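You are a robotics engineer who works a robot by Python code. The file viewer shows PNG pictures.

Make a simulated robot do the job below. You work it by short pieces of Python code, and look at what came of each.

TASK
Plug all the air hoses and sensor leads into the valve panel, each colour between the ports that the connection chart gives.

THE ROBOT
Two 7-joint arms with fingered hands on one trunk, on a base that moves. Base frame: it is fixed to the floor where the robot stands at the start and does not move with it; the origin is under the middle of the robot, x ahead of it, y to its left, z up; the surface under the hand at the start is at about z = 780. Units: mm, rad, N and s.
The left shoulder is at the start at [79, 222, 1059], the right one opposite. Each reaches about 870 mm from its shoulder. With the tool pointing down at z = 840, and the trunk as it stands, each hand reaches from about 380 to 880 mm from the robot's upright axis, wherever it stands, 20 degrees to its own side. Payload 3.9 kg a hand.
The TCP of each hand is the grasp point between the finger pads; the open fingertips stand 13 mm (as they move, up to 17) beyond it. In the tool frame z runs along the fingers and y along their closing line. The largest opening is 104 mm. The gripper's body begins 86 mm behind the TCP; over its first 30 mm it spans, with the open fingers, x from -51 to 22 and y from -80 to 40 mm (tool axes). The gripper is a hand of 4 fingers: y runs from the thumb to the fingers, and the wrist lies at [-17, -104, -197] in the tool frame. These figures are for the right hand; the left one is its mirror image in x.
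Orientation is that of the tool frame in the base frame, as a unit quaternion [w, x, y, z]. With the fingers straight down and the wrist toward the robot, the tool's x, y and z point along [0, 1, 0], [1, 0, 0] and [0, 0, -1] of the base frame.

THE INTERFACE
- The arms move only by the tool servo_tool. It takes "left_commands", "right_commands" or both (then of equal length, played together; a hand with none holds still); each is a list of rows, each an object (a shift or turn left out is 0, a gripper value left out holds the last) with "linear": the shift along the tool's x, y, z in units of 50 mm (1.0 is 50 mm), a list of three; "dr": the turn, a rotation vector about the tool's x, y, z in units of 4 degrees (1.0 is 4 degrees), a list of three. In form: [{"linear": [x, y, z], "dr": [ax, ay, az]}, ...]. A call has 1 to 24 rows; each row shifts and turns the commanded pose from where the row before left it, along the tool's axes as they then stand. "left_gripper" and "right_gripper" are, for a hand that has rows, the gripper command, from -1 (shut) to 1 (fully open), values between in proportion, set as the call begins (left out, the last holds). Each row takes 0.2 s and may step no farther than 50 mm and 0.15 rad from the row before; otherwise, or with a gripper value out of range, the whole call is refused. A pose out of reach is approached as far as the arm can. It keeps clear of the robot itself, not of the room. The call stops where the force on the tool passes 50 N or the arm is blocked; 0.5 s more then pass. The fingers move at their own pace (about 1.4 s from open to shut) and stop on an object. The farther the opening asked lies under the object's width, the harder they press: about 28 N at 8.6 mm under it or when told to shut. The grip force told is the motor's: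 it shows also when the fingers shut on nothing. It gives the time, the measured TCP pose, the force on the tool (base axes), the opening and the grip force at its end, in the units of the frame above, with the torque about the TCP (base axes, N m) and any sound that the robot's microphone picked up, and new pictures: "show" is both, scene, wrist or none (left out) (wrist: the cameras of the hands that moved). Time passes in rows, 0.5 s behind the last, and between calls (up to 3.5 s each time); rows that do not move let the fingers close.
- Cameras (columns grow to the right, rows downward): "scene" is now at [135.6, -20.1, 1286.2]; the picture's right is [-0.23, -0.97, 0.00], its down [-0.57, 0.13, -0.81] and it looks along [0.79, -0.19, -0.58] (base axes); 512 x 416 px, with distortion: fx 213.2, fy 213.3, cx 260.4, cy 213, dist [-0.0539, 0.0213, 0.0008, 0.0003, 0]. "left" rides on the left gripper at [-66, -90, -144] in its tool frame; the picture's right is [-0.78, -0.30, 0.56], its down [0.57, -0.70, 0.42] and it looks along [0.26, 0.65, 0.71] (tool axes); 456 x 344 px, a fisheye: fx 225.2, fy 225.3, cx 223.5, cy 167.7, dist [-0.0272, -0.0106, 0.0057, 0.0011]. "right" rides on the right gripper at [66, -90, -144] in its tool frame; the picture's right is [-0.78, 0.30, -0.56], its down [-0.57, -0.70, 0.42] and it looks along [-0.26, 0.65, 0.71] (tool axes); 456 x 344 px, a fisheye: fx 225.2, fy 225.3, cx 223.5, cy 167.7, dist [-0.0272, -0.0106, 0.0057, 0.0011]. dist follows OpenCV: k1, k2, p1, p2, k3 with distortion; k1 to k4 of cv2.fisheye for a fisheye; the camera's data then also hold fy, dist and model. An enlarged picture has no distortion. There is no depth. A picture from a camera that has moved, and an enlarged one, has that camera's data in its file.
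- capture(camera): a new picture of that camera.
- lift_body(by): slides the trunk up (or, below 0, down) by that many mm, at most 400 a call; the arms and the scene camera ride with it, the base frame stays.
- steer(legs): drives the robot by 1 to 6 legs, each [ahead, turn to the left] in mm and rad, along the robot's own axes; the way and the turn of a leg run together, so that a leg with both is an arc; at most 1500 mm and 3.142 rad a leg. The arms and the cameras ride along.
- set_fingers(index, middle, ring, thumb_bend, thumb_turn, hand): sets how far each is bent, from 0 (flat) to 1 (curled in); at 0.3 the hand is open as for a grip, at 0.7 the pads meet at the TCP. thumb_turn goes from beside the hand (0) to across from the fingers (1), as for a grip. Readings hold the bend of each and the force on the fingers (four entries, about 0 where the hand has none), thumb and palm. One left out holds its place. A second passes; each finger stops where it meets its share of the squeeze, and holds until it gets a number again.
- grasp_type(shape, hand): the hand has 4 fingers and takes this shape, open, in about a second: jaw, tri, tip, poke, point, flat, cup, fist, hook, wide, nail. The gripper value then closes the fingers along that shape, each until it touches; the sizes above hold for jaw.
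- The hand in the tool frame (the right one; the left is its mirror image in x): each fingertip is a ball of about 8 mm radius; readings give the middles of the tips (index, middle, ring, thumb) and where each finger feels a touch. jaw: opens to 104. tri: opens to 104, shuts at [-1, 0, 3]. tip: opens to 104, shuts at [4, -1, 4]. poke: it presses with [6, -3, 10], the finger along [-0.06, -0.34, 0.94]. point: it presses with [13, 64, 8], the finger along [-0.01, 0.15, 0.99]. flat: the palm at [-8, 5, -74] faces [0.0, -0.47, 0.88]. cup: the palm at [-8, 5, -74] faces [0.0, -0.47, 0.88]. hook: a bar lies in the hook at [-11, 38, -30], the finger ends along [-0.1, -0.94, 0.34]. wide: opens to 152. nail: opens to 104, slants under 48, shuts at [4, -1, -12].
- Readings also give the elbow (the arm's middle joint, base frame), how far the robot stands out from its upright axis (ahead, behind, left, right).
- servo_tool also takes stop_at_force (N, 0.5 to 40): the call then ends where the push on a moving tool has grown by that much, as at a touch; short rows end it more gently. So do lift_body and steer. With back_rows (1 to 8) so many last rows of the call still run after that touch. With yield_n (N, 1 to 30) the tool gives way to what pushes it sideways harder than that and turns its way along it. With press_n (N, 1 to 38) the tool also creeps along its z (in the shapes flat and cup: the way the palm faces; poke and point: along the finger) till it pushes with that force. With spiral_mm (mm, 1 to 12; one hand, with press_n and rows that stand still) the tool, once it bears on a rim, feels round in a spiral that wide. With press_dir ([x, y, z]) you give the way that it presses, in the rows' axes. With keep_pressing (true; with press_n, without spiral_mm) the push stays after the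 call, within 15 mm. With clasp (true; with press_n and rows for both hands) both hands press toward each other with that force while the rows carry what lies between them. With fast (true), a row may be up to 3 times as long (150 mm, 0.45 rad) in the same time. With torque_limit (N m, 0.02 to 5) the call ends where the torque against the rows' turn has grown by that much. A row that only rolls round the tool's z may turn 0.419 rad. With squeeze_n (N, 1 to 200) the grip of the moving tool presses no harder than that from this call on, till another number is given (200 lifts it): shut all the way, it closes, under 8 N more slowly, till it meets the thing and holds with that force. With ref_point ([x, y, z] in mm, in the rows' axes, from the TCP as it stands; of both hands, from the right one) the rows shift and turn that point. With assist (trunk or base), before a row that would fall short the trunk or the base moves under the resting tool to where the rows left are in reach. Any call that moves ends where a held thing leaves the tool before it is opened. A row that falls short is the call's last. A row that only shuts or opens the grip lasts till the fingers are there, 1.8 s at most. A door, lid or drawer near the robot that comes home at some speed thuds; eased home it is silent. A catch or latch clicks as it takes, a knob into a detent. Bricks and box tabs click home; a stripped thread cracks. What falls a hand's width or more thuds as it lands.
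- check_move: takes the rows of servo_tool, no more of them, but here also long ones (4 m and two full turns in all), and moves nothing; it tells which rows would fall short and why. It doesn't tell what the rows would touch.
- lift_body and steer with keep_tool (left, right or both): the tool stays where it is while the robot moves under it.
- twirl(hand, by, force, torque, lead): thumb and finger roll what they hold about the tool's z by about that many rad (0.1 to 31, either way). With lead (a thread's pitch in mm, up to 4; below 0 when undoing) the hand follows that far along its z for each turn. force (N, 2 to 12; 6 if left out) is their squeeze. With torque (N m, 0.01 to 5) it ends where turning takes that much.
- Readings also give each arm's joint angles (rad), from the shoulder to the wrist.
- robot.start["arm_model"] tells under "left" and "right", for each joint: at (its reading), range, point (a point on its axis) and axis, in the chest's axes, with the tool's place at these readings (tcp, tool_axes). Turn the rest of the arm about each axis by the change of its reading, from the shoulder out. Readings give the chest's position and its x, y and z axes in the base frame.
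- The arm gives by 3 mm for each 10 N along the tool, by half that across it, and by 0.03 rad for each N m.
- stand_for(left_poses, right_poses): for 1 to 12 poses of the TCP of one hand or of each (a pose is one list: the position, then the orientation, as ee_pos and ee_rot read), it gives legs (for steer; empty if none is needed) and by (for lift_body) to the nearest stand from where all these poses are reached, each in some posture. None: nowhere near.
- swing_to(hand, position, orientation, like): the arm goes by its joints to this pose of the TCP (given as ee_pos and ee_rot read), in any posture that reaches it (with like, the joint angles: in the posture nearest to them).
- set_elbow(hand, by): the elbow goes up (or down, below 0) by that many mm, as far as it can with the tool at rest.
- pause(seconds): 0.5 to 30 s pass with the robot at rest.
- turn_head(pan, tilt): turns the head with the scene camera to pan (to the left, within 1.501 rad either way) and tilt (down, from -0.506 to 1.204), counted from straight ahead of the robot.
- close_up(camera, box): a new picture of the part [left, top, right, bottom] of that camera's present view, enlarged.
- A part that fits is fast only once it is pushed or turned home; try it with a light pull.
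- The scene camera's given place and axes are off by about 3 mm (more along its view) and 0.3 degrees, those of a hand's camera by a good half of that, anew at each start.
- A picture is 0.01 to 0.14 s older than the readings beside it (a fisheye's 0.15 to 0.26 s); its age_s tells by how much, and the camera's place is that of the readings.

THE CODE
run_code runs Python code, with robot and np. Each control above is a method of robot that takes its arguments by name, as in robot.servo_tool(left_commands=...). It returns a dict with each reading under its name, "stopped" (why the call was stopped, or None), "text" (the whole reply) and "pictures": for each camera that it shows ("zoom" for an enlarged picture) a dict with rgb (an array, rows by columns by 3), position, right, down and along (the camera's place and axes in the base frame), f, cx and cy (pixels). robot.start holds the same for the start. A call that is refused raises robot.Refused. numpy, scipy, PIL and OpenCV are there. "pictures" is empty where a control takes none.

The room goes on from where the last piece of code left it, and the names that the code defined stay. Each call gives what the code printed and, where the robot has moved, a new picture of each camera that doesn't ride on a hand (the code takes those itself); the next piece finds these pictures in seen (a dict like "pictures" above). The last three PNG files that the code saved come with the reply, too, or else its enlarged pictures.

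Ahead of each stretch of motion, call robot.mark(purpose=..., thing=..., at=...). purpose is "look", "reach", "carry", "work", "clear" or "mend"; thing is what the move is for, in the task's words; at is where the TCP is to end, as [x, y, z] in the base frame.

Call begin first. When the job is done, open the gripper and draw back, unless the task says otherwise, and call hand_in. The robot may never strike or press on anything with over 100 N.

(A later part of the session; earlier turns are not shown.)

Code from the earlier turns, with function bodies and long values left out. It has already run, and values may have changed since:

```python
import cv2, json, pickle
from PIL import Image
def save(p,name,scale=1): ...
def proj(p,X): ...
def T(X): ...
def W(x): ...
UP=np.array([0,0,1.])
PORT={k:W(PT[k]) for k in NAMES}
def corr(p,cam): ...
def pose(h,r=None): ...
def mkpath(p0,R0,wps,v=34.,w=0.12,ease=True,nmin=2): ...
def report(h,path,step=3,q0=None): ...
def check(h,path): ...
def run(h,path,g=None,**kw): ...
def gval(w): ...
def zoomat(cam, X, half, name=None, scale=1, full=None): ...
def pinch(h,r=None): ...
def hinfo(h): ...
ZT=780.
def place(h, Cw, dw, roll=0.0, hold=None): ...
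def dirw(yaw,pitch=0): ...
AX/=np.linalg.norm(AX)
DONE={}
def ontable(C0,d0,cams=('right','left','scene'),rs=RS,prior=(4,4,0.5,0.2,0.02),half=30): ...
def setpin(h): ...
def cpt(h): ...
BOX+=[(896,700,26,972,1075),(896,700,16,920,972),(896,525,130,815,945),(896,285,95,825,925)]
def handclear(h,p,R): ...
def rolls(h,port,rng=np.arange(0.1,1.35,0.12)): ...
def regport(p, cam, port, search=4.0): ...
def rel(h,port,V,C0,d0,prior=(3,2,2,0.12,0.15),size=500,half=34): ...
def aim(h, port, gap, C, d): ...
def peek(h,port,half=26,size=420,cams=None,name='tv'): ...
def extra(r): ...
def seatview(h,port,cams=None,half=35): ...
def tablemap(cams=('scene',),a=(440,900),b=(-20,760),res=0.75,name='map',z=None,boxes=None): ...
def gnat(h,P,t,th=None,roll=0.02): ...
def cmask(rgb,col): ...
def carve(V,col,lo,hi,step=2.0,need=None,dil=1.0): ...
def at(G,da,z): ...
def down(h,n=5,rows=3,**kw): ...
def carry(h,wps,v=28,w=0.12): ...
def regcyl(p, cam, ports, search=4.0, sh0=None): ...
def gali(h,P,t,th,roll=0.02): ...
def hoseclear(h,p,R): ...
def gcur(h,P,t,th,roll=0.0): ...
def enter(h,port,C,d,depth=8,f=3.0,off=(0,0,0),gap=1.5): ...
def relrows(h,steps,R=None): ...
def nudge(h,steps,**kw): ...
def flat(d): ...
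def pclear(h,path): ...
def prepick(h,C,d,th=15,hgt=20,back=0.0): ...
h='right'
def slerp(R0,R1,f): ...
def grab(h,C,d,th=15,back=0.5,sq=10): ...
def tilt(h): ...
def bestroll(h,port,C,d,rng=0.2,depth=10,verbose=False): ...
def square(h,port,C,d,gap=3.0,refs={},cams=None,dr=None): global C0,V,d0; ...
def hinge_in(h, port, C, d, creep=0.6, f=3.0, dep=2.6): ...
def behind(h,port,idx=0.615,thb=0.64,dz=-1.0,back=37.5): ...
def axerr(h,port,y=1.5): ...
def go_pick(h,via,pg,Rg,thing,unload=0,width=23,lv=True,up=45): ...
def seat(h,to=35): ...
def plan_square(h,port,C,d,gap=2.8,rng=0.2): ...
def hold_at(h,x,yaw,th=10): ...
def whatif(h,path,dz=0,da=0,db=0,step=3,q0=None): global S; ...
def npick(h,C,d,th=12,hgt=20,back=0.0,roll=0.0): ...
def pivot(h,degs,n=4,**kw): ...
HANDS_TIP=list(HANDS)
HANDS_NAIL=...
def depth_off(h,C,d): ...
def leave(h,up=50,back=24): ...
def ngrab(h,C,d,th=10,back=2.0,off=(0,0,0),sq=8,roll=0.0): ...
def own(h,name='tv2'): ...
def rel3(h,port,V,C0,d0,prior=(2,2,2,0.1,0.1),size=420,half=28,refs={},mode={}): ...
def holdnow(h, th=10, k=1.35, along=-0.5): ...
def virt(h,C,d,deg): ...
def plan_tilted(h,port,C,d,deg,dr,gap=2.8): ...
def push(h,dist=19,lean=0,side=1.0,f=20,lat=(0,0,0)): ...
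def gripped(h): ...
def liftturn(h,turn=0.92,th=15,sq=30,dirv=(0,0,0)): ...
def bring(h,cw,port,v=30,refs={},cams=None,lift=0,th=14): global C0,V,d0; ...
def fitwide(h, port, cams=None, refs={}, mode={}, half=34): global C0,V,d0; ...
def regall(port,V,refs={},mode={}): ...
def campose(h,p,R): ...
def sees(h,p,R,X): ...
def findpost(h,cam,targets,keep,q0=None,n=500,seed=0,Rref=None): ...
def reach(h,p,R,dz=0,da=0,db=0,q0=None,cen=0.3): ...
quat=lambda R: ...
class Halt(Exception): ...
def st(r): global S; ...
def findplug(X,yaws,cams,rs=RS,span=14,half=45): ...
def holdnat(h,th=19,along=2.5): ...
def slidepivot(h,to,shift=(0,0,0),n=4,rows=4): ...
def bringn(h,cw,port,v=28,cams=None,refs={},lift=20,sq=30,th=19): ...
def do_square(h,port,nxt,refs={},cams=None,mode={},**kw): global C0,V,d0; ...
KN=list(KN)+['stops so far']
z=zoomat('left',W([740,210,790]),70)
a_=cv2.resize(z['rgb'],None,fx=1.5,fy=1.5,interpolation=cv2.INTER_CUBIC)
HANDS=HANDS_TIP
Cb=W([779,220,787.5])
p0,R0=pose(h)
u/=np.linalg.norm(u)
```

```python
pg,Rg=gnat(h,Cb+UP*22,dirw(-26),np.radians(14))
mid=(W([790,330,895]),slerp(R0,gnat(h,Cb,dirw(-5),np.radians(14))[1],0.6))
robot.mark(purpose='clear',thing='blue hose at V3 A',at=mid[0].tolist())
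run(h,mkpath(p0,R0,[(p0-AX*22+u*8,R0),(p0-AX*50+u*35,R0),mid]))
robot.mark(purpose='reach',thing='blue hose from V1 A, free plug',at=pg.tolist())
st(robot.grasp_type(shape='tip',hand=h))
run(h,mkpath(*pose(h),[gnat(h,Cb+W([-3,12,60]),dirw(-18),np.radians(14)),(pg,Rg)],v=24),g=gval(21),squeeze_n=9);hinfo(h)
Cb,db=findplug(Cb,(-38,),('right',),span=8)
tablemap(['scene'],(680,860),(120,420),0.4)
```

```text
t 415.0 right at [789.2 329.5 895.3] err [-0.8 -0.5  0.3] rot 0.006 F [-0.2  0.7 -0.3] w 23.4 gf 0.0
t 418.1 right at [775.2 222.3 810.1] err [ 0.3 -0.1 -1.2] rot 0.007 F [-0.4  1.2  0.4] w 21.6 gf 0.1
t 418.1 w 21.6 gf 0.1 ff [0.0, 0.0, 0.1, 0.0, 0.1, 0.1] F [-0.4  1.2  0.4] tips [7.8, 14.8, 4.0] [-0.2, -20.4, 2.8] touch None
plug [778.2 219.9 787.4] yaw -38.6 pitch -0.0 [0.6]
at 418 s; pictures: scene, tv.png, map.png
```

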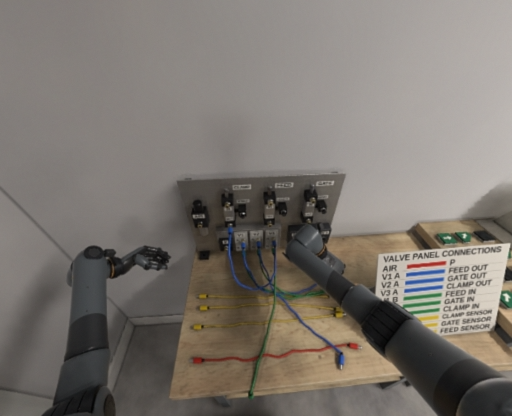

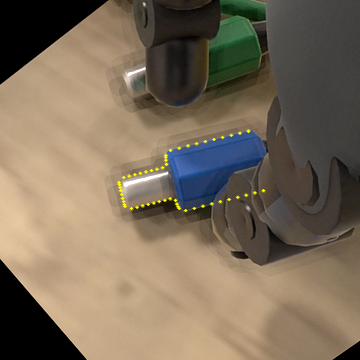

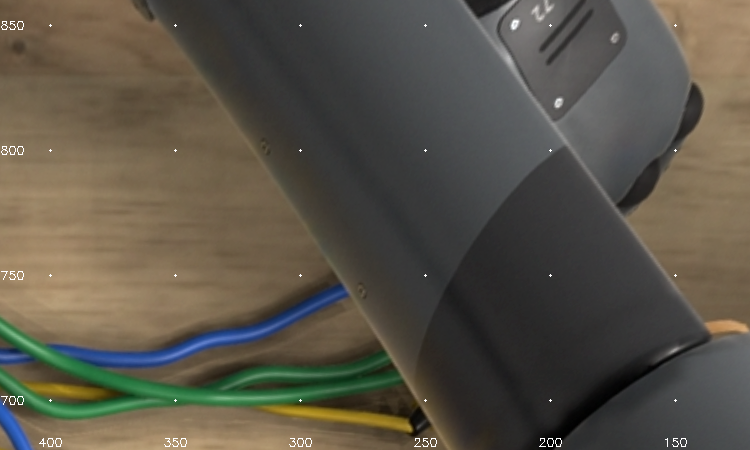

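```python
def tipgrab(h,C,d,yaw,tl,back=0.0,sq=8):
    P=np.array(C,float)-flat(d)*back;P[2]=ZT+11.0
    run(h,mkpath(*pose(h),[gnat(h,P,dirw(yaw),np.radians(tl))],v=10,w=0.06));down(h,n=4,rows=2)
    down(h,n=4,rows=3,**{h+'_gripper':-1},squeeze_n=sq)
    ft=np.array(S[h+'_fingertips']);g=np.linalg.norm(ft[0]-ft[3]);ff=S[h+'_finger forces'];return 21<g<30 and min(ff[0],ff[4])>2
def shiftplug(h,wps,tl,yaw_end,th_next=18):
    global HANDS
    robot.mark(purpose='carry',thing='plug to a clear spot, for a deeper grip',at=W(wps[-1][0]).tolist())
    p0,R0=pose(h);run(h,mkpath(p0,R0,[(p0+UP*8,R0)]+[gnat(h,W(x),dirw(y),np.radians(tl)) for x,y in wps],v=20));hinfo(h)
    assert S[h+'_finger forces'][0]>2,'lost'
    p0,R0=pose(h);Xs=pinch(h);Xs[2]=ZT+7.5
    robot.mark(purpose='reach',thing='plug, nail grip',at=Xs.tolist())
    run(h,[(p0,R0),(p0+UP*3,R0),(p0+UP*14,R0),(p0+UP*22,R0)],g=gval(26))
    st(robot.grasp_type(shape='nail',hand=h));HANDS=HANDS_NAIL
    run(h,mkpath(*pose(h),[npick(h,Xs,dirw(yaw_end),th=th_next,hgt=28)],v=8,w=0.1,nmin=5),g=gval(24),squeeze_n=8)
    return Xs
if tipgrab(h,Cb,db,-28,14):
    Xs=shiftplug(h,[((795,246,796),-20),((800,256,791.5),-18)],14,-18)
    Cb,db=findplug(Xs,(-45,-20,5),('right',),span=20)
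else: own(h)
```

```text
t 419.3 right at [773.7 222.4 793.4] err [-0.5  0.   0.6] rot 0.002 F [ 0.5 -0.1 -0.4] w 21.2 gf 0.1
t 420.1 w 21.2 gf 0.1 ff [0.8, 0.1, 0.1, 0.1, 3.6, 0.1] F [-1.5 -0.4  4.6] tips [8.4, 18.0, 4.0] [0.0, -19.4, 3.1] touch [[4.7, 17.9, 13.0], None, None, [-6.4, -20.4, 12.6]]
 [768.2 203.6 790.3] [788.2 236.3 791. ] [array([767.5, 205.1, 780.7]), None, None, array([786.3, 240.2, 780.3])] [777.4 230.9 794.9]
t 421.2 w 11.5 gf 8.1 ff [6.1, 0.0, 0.1, 0.0, 9.9, 0.0] F [0.7 1.4 3.7] tips [8.1, 10.9, 3.6] [-0.6, -13.9, 3.2] touch [[6.4, 5.9, 4.0], None, None, [-1.6, -11.3, 5.9]]
 [773.9 211.4 790. ] [785.1 235.2 789.6] [array([776.3, 216.1, 789.5]), None, None, array([783.1, 233.6, 786.6])] [793.3 243.  781.7]
t 422.7 right at [794.4 257.1 793.4] err [-1.3 -0.7  0.1] rot 0.007 F [-0.8 -1.   2.7] w 10.2 gf 4.5
t 422.7 w 10.2 gf 4.5 ff [5.0, 0.1, 0.0, 0.0, 5.1, 0.0] F [-0.8 -1.   2.7] tips [8.7, 13.2, 3.5] [-1.2, -13.1, 2.4] touch [[5.3, 9.0, 6.2], None, None, [-1.0, -8.7, 6.5]]
t 424.6 right at [793.7 255.2 813.7] err [-0.7 -1.9 -1.7] rot 0.008 F [-2.4  0.9  1.2] w 27.4 gf 0.1
t 427.0 right at [799.6 255.3 802.8] err [1.8 0.1 0.3] rot 0.009 F [-1.8 -0.  -0.2] w 30.1 gf 0.1
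plug [785.4 251.4 787.5] yaw 5.7 pitch 0.0 [0.6]
at 427 s; pictures: scene, tv.png
```

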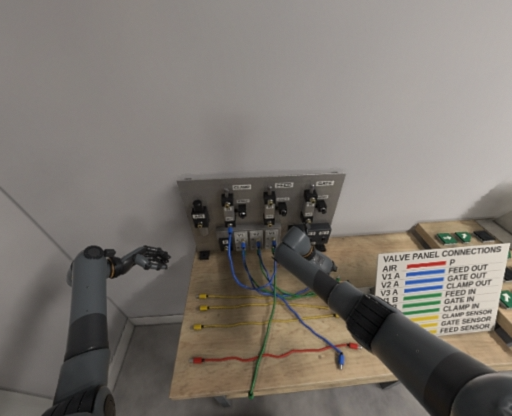

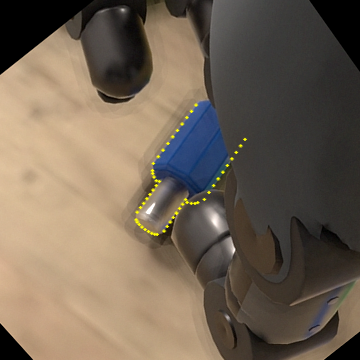

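```python
print(handclear(h,*pose(h)),T(pose(h)[0]+pose(h)[1]@[68,-95,-150]),T(pose(h)[0]+pose(h)[1]@[-17,-104,-197]),cpt(h),S[h+'_ft_torque'],T(S[h+'_force']))
for th in (8,12): print(th,handclear(h,*npick(h,Cb,db,th=th,hgt=0)),handclear(h,*npick(h,Cb,db,th=th,hgt=25)),T(npick(h,Cb,db,th=th,hgt=0)[0]+npick(h,Cb,db,th=th,hgt=0)[1]@[68,-95,-150]))
z=zoomat('left',W([830,330,930]),120);save(z,'tv2',2)
holdnat(h);rolls(h,'FEED OUT',np.arange(0.3,1.5,0.1))
```

```text
(-5.3, 'GATE OUT/11') [869.3 312.6 970.1] [797.7 375.5 991.1] [786.3 307.2 917.9] [-0.19, -0.12, 0.09] [-1.8 -0.  -0.2]
8 (29.0, 'box285/11') (23.7, 'GATE OUT/11') [850.4 336.  931.1]
12 (39.8, 'box285/11') (30.0, 'GATE OUT/11') [840.2 335.  935.8]
0.3 [ 911.  464. 1149.] (-1.9, 'box450/11')
0.4 [ 911.  447. 1149.] (-2.5, 'box450/11')
0.5 [ 911.  430. 1148.] (1.4, 'box450/11')
0.6 [ 910.  413. 1145.] (7.7, 'FEED IN/10')
0.7 [ 910.  396. 1141.] (7.5, 'FEED IN/10')
0.8 [ 910.  380. 1134.] (9.0, 'FEED IN/10')
0.9 [ 910.  365. 1127.] (10.1, 'box450/8')
1.0 [ 910.  350. 1117.] (10.1, 'box450/8')
1.1 [ 910.  337. 1106.] (0.0, 'box306/11')
1.2 [ 910.  324. 1094.] (-16.6, 'box306/11')
1.3 [ 910.  313. 1081.] (-17.0, 'GATE IN/11')
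1.4 [ 910.  303. 1067.] (-17.0, 'box306/11')
at 427 s; pictures: tv2.png
```

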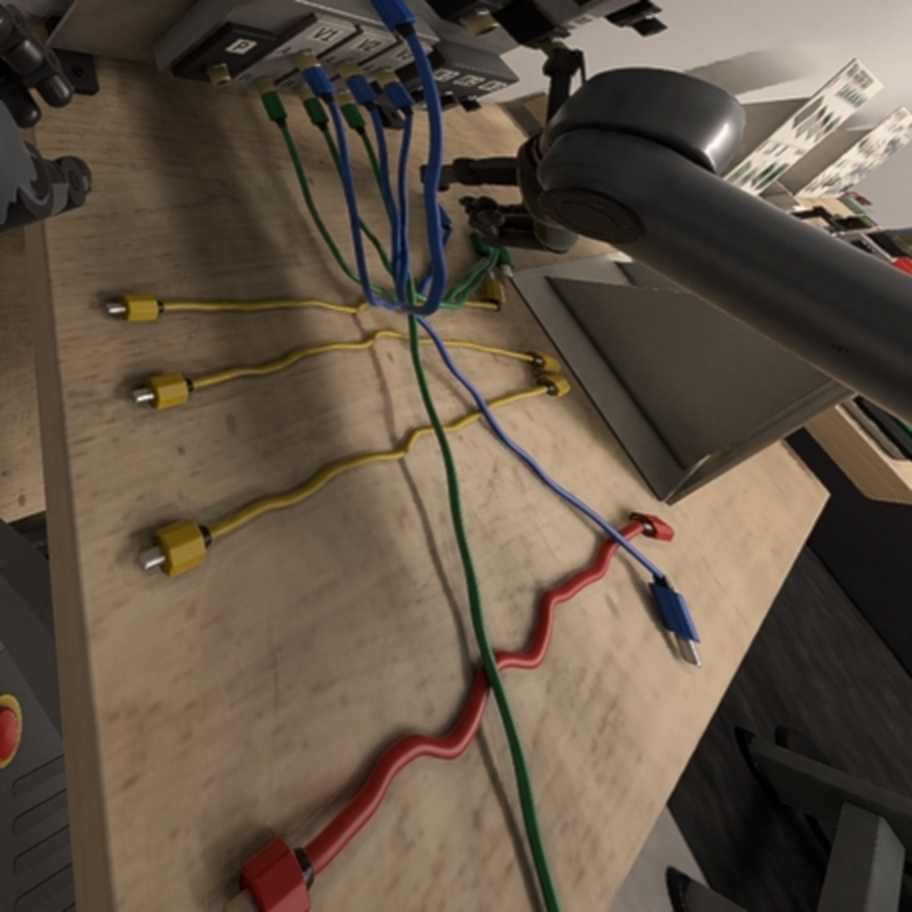

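```python
PT={k:T(X) for k,X in PORT.items()};BX=np.array(BOX,float)
def handclear(h,p,R):
    sg=1 if h=='right' else -1;c=np.array([x[0] for x in HANDS],float)*[sg,1,1];rad=np.array([x[1] for x in HANDS],float)[:,None];x=T(p+c@R.T)
    db_=np.sqrt(np.maximum(0,BX[:,0]-x[:,:1])**2+np.maximum(0,np.abs(x[:,1:2]-BX[:,1])-BX[:,2])**2+np.maximum(0,np.maximum(BX[:,3]-x[:,2:],x[:,2:]-BX[:,4]))**2)
    P=np.array(list(PT.values()));a0=P[:,0]-np.array([33 if k in DONE else 0 for k in PT])
    dp=np.hypot(np.maximum(0,np.hypot(x[:,1:2]-P[:,1],x[:,2:]-P[:,2])-8.5),np.maximum(0,a0-x[:,:1]))
    pl=np.hypot(np.maximum(0,938-x[:,:1]),np.maximum(0,x[:,2:]-PTOP))
    D=np.hstack([db_,dp,pl])-rad;i,j=np.unravel_index(D.argmin(),D.shape);names=['box%d'%b for b in BX[:,1]]+list(PT)+['plate']
    return round(float(D[i,j]),1),names[j]+'/%d'%i
q=corr(robot.capture(camera='scene')['pictures']['scene'],'scene');print([ (z,proj(q,W([938,450,z]))[0].round(1)) for z in (1140,1160,1180,1200)]);PTOP=1185
_run=run
def run(h,path,g=None,minclear=0.0,**kw):
    c0=handclear(h,*pose(h))[0];c=[handclear(h,*x) for x in path];m=min(c)
    if m[0]<min(minclear,c0-1): raise Halt('clearance %s at row %d'%(m,c.index(m)))
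    return _run(h,path,g=g,**kw)
run(h,mkpath(*pose(h),[npick(h,Cb,db,th=9,hgt=22)],v=8,w=0.1));hinfo(h)
Cb,db=ontable(Cb,db,cams=('right',),prior=(4,4,0.3,0.2,0.01),half=45)
```

```text
[(1140, array([269.4, 179.1])), (1160, array([269.5, 173.8])), (1180, array([269.7, 168.4])), (1200, array([269.8, 162.8]))]
t 428.7 right at [782.4 253.4 796.5] err [-0.6  1.9 -0.2] rot 0.008 F [0.1 0.5 1.1] w 24.4 gf 0.1
t 428.7 w 24.4 gf 0.1 ff [0.0, 0.0, 0.0, 0.1, 0.1, 0.0] F [0.1 0.5 1.1] tips [8.4, 19.3, -12.8] [1.2, -21.0, -12.9] touch None
plug [783.7 252.6 787.5] yaw 5.8 pitch 0.1 [0.7] ['right']
at 429 s; pictures: scene, tv.png
```

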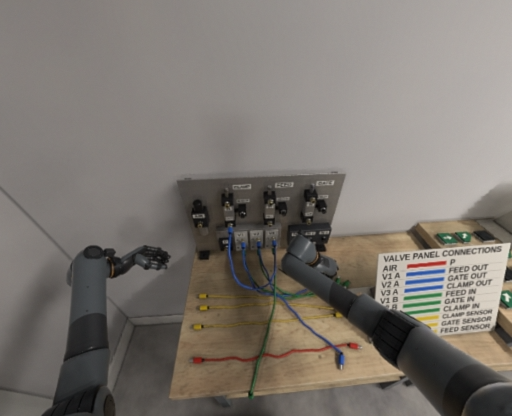

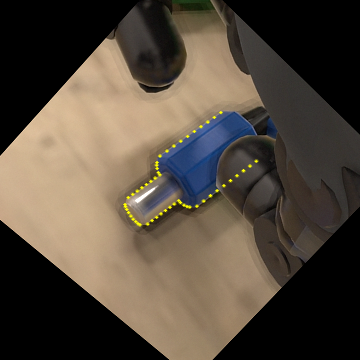

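```python
PTOP=1153
def liftturn(h,turn=0.932,th=19,sq=26,dirv=(0,0,0)):
    dv=np.array(dirv,float);nudge(h,[np.array([0,0,3.])+dv*0.1,np.array([0,0,7.])+dv*0.3,np.array([0,0,8.])+dv*0.35,np.array([0,0,5.])+dv*0.25],squeeze_n=sq,**{h+'_gripper':-1})
    st(robot.set_fingers(hand=h,thumb_turn=turn));hinfo(h)
    holdnow(h,th,k=1.3)
def bringt(h,cw,port,v=30,cams=None,refs={},th=17):
    p,R=pose(h);w=[place(h,W(x),dirw(y),r_) for x,y,r_ in cw]
    run(h,mkpath(p,R,w,v=v));hinfo(h);holdnow(h,th,k=1.3)
    return fitwide(h,port,cams,refs)
X=T(PORT['FEED OUT']);cw=[((800,330,890),8,0.6),((805,425,970),3,0.95),((X[0]-38,X[1],X[2]),0,0.98)]
ngrab(h,Cb,db,th=9,back=4)
if gripped(h):
    robot.mark(purpose='carry',thing='blue hose plug to FEED OUT',at=(PORT['FEED OUT']-AX*42).tolist())
    slidepivot(h,25,(26,24,0));liftturn(h,dirv=(0,10,0));C,d=bringt(h,cw,'FEED OUT');nxt=plan_square(h,'FEED OUT',C,d)
else: own(h)
```

```text
t 430.0 right at [776.2 250.6 775.6] err [-1.  -1.7 -0.1] rot 0.011 F [-0.6  0.3  0.4] w 24.4 gf 0.0
t 430.7 w 25.0 gf 0.1 ff [0.7, 0.0, 0.1, 0.1, 3.3, 0.0] F [-0.6  0.8  3.5] tips [8.4, 19.3, -12.8] [0.3, -21.1, -13.8] touch [[3.9, 14.7, -3.4], None, None, [-1.0, -20.8, -5.2]]
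 [778.7 231.3 788.8] [779.7 272.5 788. ] [array([776.8, 236.3, 778.7]), None, None, array([779.7, 272. , 779.3])] [770.6 263.4 770.8]
t 431.8 w 11.5 gf 7.5 ff [3.1, 0.0, 0.0, 0.1, 5.7, 0.0] F [-0.2  0.6  2. ] tips [7.8, 9.9, -12.1] [1.1, -16.8, -15.0] touch [[6.1, 5.0, -11.7], None, None, [1.8, -12.7, -10.0]]
 [780.3 240.9 787.9] [779.3 268.5 789.4] [array([779.8, 246. , 787.2]), None, None, array([779.8, 264.1, 784.6])] [773.  271.5 767.9]
tips apart 27.7 z [787.9 789.4]
t 433.1 right at [807.  275.1 775.6] err [ 0.3 -0.7  1.3] rot 0.009 F [ 0.  -0.6  3.6] w 8.9 gf 8.1
t 433.1 w 8.9 gf 8.1 ff [8.5, 0.0, 0.1, 0.1, 9.0, 0.0] F [ 0.  -0.6  3.6] tips [7.8, 9.9, -12.1] [-0.2, -14.7, -13.9] touch [[6.3, 4.1, -11.7], None, None, [0.4, -10.8, -11.8]]
[806.9 264.2 789.2] [804.3 290.  789. ] [793.  295.  779.3] tilt 24.2
moved [ 2.  10.2 20.4] cpt [821.  271.8 796. ] []
t 434.2 w 6.7 gf 11.5 ff [11.8, 0.1, 0.0, 0.1, 11.5, 0.0] F [-0.5 -0.5 -0.1] tips [8.6, 8.8, -11.3] [-0.8, -14.7, -12.6] touch [[5.9, 5.2, -12.0], None, None, [2.4, -9.9, -13.6]]
t 435.1 w 9.4 gf 6.6 ff [7.0, 0.1, 0.0, 0.1, 7.0, 0.0] F [-0.1  0.1  0.9] tips [7.8, 7.2, -13.0] [18.0, -14.6, -13.5] touch [[9.8, 1.6, -12.5], None, None, [15.8, -11.4, -13.7]]
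t 439.4 right at [838.5 458.1 960. ] err [-1.2  0.9 -0.2] rot 0.005 F [-0.5  0.5 -0.7] w 8.5 gf 8.7
t 439.4 w 8.5 gf 8.7 ff [8.5, 0.0, 0.1, 0.1, 8.1, 0.0] F [-0.5  0.5 -0.7] tips [8.3, 6.1, -12.8] [18.0, -14.6, -13.5] touch [[9.9, 1.8, -13.2], None, None, [16.4, -12.1, -14.4]]
right cyl [ 2.8 -1.8  0.9] 0.74 ring [ 2.9 -1.8  1. ] 1.04 ring
left cyl [ 0.2 -0.1  0.7] 0.84 ring [-0.2 -0.2  0.6] 0.68 ring
axis [ 0.964 -0.14   0.228] hold [ 12.1  -6.1 -13.1] [0.892 0.443 0.087] [0.5 0.7] tip-port [-16.8  -1.9   6.9]
plug centre from the pinch: along -1.8, outward 0.2
roll -0.0 (12.7, 'box450/0') cam [ 852.2  398.5 1141. ]
at 439 s; pictures: scene, tv.png
```

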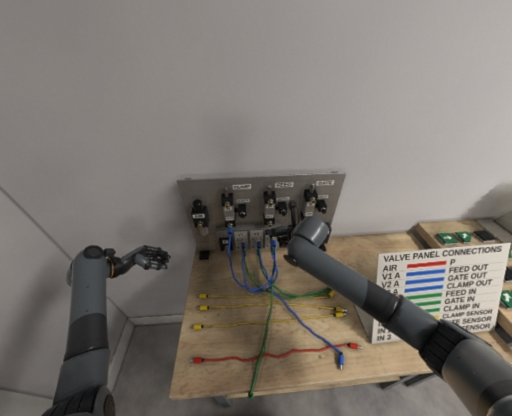

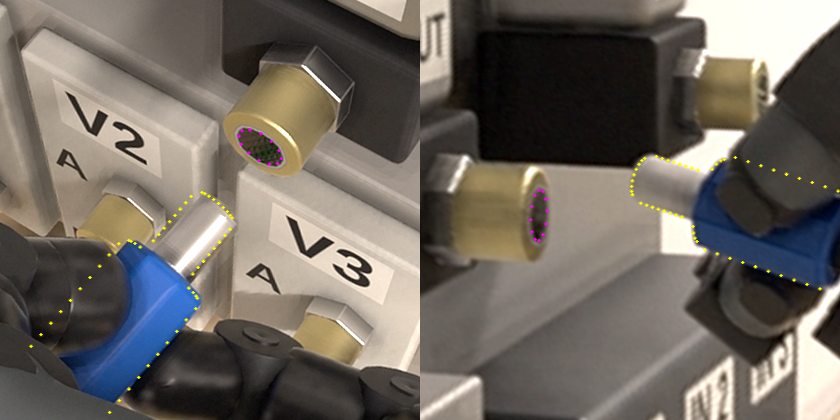

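```python
import inspect
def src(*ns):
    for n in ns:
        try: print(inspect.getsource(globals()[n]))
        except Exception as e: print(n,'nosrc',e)
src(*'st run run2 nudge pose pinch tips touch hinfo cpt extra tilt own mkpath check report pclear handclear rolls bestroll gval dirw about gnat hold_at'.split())
```

```text
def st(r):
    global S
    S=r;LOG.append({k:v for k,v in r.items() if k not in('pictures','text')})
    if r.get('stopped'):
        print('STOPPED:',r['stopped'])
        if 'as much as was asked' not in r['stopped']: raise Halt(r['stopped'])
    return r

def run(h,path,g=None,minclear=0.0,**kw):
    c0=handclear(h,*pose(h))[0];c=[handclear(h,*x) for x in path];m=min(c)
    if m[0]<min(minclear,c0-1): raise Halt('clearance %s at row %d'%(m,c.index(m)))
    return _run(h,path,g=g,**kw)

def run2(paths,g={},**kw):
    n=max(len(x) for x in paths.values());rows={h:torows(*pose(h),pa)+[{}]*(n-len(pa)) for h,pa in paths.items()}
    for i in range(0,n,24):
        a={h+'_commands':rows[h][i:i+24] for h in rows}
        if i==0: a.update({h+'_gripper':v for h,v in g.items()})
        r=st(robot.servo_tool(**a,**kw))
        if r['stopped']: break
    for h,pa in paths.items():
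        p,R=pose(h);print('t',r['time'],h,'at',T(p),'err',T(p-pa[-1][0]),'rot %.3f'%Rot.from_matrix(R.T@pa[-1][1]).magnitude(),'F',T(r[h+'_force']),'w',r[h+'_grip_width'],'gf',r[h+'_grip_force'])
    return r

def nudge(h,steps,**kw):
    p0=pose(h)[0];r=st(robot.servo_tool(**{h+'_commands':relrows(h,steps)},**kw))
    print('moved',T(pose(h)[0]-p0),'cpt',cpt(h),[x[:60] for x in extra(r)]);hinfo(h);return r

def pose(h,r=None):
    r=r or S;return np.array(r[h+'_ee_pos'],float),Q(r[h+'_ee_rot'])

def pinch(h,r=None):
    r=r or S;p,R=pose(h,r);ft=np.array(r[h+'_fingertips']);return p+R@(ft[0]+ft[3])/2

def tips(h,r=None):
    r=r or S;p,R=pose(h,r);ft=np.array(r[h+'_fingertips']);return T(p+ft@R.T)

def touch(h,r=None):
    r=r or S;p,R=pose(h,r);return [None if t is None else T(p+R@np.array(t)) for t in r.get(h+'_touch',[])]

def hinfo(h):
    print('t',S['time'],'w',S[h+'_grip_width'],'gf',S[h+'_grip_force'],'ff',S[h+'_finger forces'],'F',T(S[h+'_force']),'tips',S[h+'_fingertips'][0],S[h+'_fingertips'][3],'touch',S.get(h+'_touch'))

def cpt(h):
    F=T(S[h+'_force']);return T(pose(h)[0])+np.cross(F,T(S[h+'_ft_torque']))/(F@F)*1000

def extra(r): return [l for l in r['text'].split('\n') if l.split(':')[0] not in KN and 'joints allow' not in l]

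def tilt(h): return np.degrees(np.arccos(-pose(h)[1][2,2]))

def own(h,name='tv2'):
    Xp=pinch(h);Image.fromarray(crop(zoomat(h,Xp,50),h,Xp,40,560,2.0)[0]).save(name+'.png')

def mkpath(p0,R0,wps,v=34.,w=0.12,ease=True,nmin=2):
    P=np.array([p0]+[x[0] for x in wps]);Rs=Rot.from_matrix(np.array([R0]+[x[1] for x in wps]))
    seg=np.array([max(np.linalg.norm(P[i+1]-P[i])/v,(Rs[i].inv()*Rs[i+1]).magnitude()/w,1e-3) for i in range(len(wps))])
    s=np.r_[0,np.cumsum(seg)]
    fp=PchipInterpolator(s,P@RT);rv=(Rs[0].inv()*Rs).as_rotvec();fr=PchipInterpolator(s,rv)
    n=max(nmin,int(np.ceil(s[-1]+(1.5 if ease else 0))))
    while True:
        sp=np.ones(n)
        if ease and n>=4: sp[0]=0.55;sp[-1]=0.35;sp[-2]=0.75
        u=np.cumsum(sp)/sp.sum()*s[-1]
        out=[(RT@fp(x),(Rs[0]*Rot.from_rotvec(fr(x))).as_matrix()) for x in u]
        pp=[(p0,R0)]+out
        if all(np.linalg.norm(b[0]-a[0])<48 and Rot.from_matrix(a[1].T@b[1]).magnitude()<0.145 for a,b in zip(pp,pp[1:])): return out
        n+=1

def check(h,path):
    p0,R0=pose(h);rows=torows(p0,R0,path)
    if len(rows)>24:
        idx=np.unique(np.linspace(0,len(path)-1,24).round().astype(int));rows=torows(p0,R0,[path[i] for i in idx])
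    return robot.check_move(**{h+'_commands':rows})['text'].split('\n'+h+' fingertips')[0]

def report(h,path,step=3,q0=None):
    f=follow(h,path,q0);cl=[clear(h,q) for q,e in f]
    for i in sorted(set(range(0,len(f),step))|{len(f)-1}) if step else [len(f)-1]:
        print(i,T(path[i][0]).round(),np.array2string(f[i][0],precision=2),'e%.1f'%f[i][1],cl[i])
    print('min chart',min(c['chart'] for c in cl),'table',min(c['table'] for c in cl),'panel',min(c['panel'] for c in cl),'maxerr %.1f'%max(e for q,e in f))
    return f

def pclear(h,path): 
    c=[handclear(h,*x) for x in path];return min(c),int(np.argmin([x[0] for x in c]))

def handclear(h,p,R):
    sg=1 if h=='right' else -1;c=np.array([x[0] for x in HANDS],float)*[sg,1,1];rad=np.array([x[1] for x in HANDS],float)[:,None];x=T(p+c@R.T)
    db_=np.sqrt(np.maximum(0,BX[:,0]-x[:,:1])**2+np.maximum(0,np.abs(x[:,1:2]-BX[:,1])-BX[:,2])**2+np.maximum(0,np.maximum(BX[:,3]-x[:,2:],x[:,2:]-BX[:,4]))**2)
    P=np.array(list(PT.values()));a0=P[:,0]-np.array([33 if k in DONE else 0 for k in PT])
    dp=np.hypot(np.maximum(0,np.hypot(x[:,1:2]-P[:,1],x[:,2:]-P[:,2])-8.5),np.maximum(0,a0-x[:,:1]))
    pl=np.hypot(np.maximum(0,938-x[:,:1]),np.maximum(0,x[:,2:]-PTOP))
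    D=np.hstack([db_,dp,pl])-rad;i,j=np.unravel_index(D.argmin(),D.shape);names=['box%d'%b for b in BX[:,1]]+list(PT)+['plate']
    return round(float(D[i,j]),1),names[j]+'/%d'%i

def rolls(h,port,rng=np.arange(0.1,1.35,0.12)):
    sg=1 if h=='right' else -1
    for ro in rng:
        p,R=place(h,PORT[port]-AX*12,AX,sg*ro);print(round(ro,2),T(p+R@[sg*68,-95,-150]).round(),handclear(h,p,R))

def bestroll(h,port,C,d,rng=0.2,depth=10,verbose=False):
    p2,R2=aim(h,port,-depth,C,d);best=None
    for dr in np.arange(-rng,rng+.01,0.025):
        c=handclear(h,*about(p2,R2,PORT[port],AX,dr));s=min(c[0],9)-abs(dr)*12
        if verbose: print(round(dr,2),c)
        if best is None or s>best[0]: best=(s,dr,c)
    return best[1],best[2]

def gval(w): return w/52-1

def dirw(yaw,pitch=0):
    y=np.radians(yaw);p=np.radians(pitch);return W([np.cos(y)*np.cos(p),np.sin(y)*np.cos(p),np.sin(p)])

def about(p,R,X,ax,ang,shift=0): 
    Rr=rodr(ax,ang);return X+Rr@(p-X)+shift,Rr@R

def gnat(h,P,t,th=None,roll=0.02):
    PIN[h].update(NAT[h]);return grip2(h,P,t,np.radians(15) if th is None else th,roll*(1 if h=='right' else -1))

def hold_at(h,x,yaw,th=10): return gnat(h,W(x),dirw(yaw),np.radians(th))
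at 439 s; pictures: none, as the robot has not moved
```

```python
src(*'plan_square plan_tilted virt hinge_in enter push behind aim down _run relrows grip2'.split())
print(DONE); hinfo(h); print(T(pose(h)[0]), T(nxt[0]), S[h+'_joint angles'])
```

```text
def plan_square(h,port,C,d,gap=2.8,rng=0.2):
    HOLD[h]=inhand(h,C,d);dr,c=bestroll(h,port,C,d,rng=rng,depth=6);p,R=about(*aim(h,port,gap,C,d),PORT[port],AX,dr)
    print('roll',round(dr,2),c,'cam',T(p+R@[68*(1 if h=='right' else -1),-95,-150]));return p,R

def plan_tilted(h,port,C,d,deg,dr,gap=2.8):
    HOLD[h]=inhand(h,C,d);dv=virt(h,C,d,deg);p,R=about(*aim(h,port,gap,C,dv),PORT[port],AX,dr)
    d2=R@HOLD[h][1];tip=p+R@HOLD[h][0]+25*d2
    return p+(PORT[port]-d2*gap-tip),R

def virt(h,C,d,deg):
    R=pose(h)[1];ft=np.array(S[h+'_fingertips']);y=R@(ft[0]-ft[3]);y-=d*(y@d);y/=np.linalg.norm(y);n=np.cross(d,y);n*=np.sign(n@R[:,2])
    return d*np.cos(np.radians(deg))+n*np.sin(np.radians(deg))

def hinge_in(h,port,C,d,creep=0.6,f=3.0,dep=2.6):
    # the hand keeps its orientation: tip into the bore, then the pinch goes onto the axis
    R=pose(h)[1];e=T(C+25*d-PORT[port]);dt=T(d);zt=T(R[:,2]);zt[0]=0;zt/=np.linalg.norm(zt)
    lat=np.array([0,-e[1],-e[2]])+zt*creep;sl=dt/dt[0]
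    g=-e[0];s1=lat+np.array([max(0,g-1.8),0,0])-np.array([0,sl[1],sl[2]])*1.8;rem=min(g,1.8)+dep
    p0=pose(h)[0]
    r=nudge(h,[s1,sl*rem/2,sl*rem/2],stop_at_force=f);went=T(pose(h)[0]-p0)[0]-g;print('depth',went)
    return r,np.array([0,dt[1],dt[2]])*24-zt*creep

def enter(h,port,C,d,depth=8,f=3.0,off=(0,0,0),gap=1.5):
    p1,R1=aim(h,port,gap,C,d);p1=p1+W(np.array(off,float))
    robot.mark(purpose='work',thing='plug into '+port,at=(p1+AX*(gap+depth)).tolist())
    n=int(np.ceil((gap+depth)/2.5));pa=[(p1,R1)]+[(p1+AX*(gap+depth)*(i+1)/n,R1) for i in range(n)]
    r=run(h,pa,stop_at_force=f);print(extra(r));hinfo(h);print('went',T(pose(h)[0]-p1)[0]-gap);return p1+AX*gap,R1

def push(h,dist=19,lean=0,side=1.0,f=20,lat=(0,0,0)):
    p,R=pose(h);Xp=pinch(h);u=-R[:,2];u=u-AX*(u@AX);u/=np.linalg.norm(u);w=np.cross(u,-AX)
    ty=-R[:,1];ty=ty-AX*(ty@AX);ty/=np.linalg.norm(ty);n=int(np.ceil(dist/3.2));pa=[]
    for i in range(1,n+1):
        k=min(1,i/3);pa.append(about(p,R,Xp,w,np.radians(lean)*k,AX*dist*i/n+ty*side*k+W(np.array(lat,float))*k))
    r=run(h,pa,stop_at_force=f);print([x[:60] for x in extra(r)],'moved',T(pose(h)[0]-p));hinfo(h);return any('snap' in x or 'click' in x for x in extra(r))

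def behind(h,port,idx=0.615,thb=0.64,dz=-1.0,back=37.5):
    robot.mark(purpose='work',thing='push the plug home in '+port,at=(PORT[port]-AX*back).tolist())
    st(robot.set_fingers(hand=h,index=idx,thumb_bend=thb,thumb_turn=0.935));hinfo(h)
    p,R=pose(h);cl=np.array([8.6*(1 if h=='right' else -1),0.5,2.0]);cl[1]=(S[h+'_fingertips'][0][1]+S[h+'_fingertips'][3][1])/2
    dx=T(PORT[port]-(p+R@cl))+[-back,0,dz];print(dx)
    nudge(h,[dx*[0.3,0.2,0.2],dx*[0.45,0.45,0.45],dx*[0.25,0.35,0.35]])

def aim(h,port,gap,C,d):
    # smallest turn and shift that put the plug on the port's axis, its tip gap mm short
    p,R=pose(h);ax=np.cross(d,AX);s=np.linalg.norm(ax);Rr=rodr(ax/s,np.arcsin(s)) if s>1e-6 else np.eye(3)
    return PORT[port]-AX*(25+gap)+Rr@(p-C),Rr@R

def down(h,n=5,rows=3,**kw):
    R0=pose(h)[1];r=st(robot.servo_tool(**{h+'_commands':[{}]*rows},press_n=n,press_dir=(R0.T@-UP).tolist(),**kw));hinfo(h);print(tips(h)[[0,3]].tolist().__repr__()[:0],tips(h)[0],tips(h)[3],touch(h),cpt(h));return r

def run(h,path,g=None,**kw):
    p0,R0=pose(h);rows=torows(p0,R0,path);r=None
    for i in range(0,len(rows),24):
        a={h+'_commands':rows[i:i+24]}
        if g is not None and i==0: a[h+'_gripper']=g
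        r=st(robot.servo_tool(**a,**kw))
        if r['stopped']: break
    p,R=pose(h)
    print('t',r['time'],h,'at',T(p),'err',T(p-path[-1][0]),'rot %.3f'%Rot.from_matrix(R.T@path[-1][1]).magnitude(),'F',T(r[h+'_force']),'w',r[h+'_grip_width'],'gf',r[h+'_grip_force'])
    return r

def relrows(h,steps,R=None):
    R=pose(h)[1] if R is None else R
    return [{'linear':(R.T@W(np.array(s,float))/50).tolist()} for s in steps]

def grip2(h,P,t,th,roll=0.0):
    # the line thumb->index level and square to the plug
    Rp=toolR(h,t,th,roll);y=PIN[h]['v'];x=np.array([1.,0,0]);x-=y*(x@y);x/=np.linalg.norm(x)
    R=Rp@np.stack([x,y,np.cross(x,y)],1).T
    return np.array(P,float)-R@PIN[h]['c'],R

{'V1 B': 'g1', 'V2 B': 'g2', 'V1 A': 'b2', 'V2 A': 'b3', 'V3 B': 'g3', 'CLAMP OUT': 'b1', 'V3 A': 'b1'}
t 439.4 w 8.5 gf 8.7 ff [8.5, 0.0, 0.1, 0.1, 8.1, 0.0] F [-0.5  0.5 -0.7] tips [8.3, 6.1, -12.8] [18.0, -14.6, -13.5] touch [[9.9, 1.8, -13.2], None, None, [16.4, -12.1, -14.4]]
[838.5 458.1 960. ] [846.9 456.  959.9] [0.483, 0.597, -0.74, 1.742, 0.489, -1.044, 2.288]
at 439 s; pictures: none, as the robot has not moved
```

```python
robot.mark(purpose='carry',thing='blue hose plug to FEED OUT',at=nxt[0].tolist())
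C,d=do_square(h,'FEED OUT',nxt)
```

```text
t 440.9 right at [844.8 454.1 959.5] err [-2.1 -2.  -0.4] rot 0.006 F [-0.6 -1.  -1. ] w 8.7 gf 8.0
t 440.9 w 8.7 gf 8.0 ff [9.1, 0.0, 0.0, 0.1, 8.1, 0.0] F [-0.6 -1.  -1. ] tips [8.3, 6.1, -12.8] [18.0, -14.6, -13.5] touch [[10.0, 2.2, -13.5], None, None, [16.9, -12.7, -14.2]]
right cyl [ 2.6 -0.2  0.4] 0.78 ring [2.2 0.1 0.4] 0.70 ring
left cyl [ 0.3 -0.   0.6] 0.89 ring [0.2 0.  0.2] 1.07 ring
axis [ 0.998 -0.05   0.023] hold [ 13.   -5.5 -11.6] [0.893 0.449 0.035] [0.6 0.5] tip-port [-3.7 -1.9 -0.6]
plug centre from the pinch: along -0.7, outward 1.6
at 441 s; pictures: scene, tv.png
```

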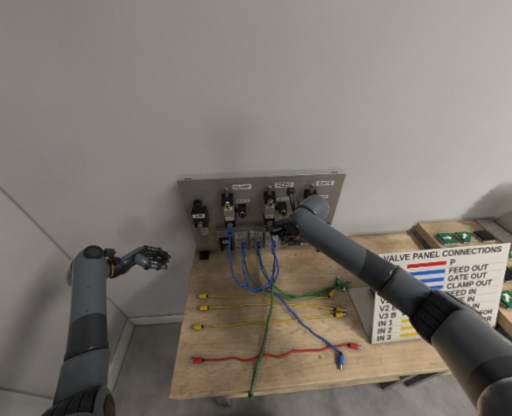

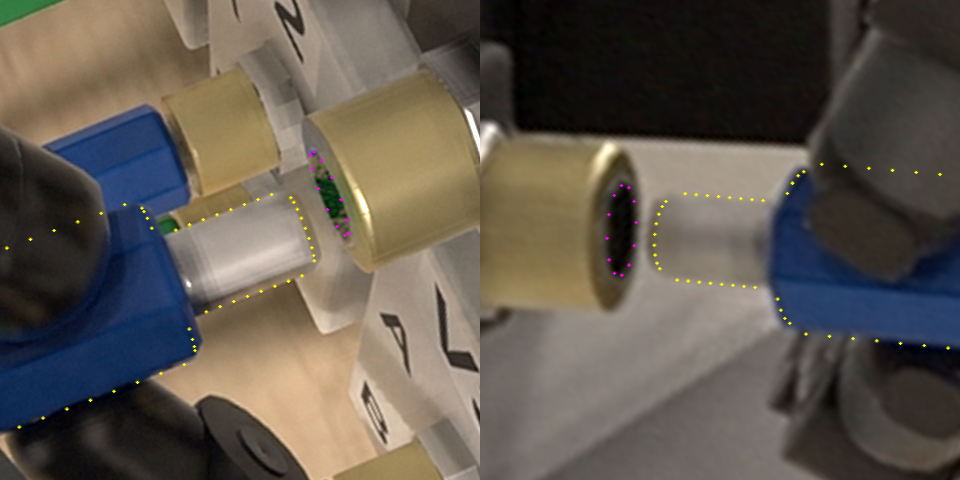

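```python
robot.mark(purpose='work',thing='blue hose plug into FEED OUT',at=(pose(h)[0]+AX*18).tolist())
r,lat=hinge_in(h,'FEED OUT',C,d,creep=0.3,dep=6)
print(lat);peek(h,'FEED OUT')
```

```text
STOPPED: stopped in row 3 (right hand): the force on the tool changed by as much as was asked; the commanded pose now lies on the row's line, as far along as the tool got
moved [7.4 2.5 0.8] cpt [857.9 435.  960.3] ['stopped in row 3 (right hand): the force on the tool changed']
t 442.6 w 9.3 gf 9.0 ff [9.3, 0.1, 0.0, 0.0, 8.6, 0.0] F [ 0.  0. -1.] tips [8.0, 7.0, -12.7] [17.9, -16.1, -14.1] touch [[9.7, 1.9, -12.8], None, None, [16.0, -11.5, -14.5]]
depth 3.715355468437575
[ 0.  -1.4  0.7]
at 443 s; pictures: scene, tv.png
```

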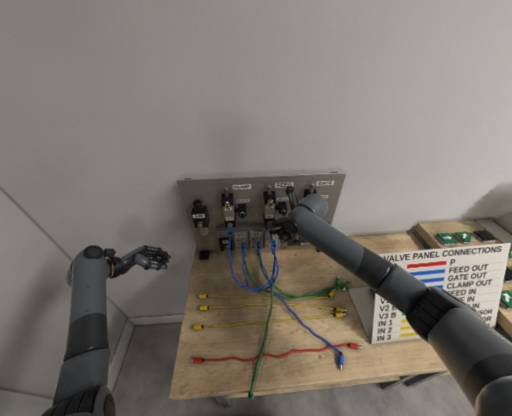

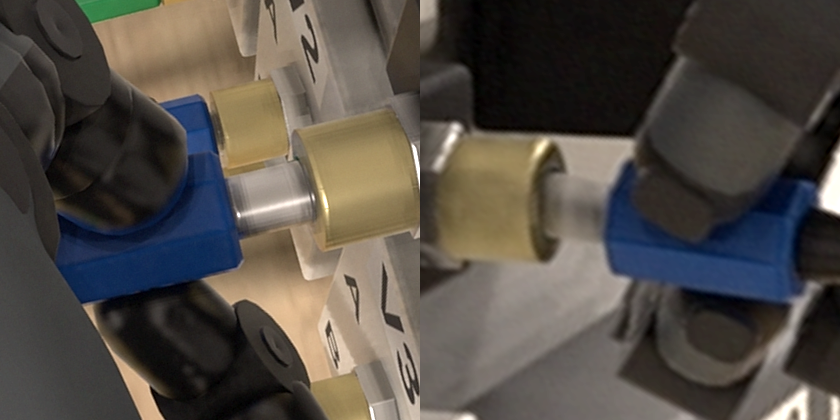

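```python
ok=push(h,12,0,side=0.5,f=20,lat=(0,-1.0,0.5))
print(ok);peek(h,'FEED OUT')
```

```text
t 443.9 right at [860.2 456.4 961.6] err [-3.9  0.5  0.4] rot 0.000 F [-9.8 -1.  -1.9] w 9.2 gf 10.2
[] moved [ 8.1 -0.2  1.3]
t 443.9 w 9.2 gf 10.2 ff [10.9, 0.0, 0.0, 0.0, 9.0, 0.1] F [-9.8 -1.  -1.9] tips [7.1, 5.7, -13.6] [17.2, -16.3, -13.6] touch [[8.7, 1.9, -13.2], None, None, [14.8, -12.6, -14.3]]
False
at 444 s; pictures: scene, tv.png
```

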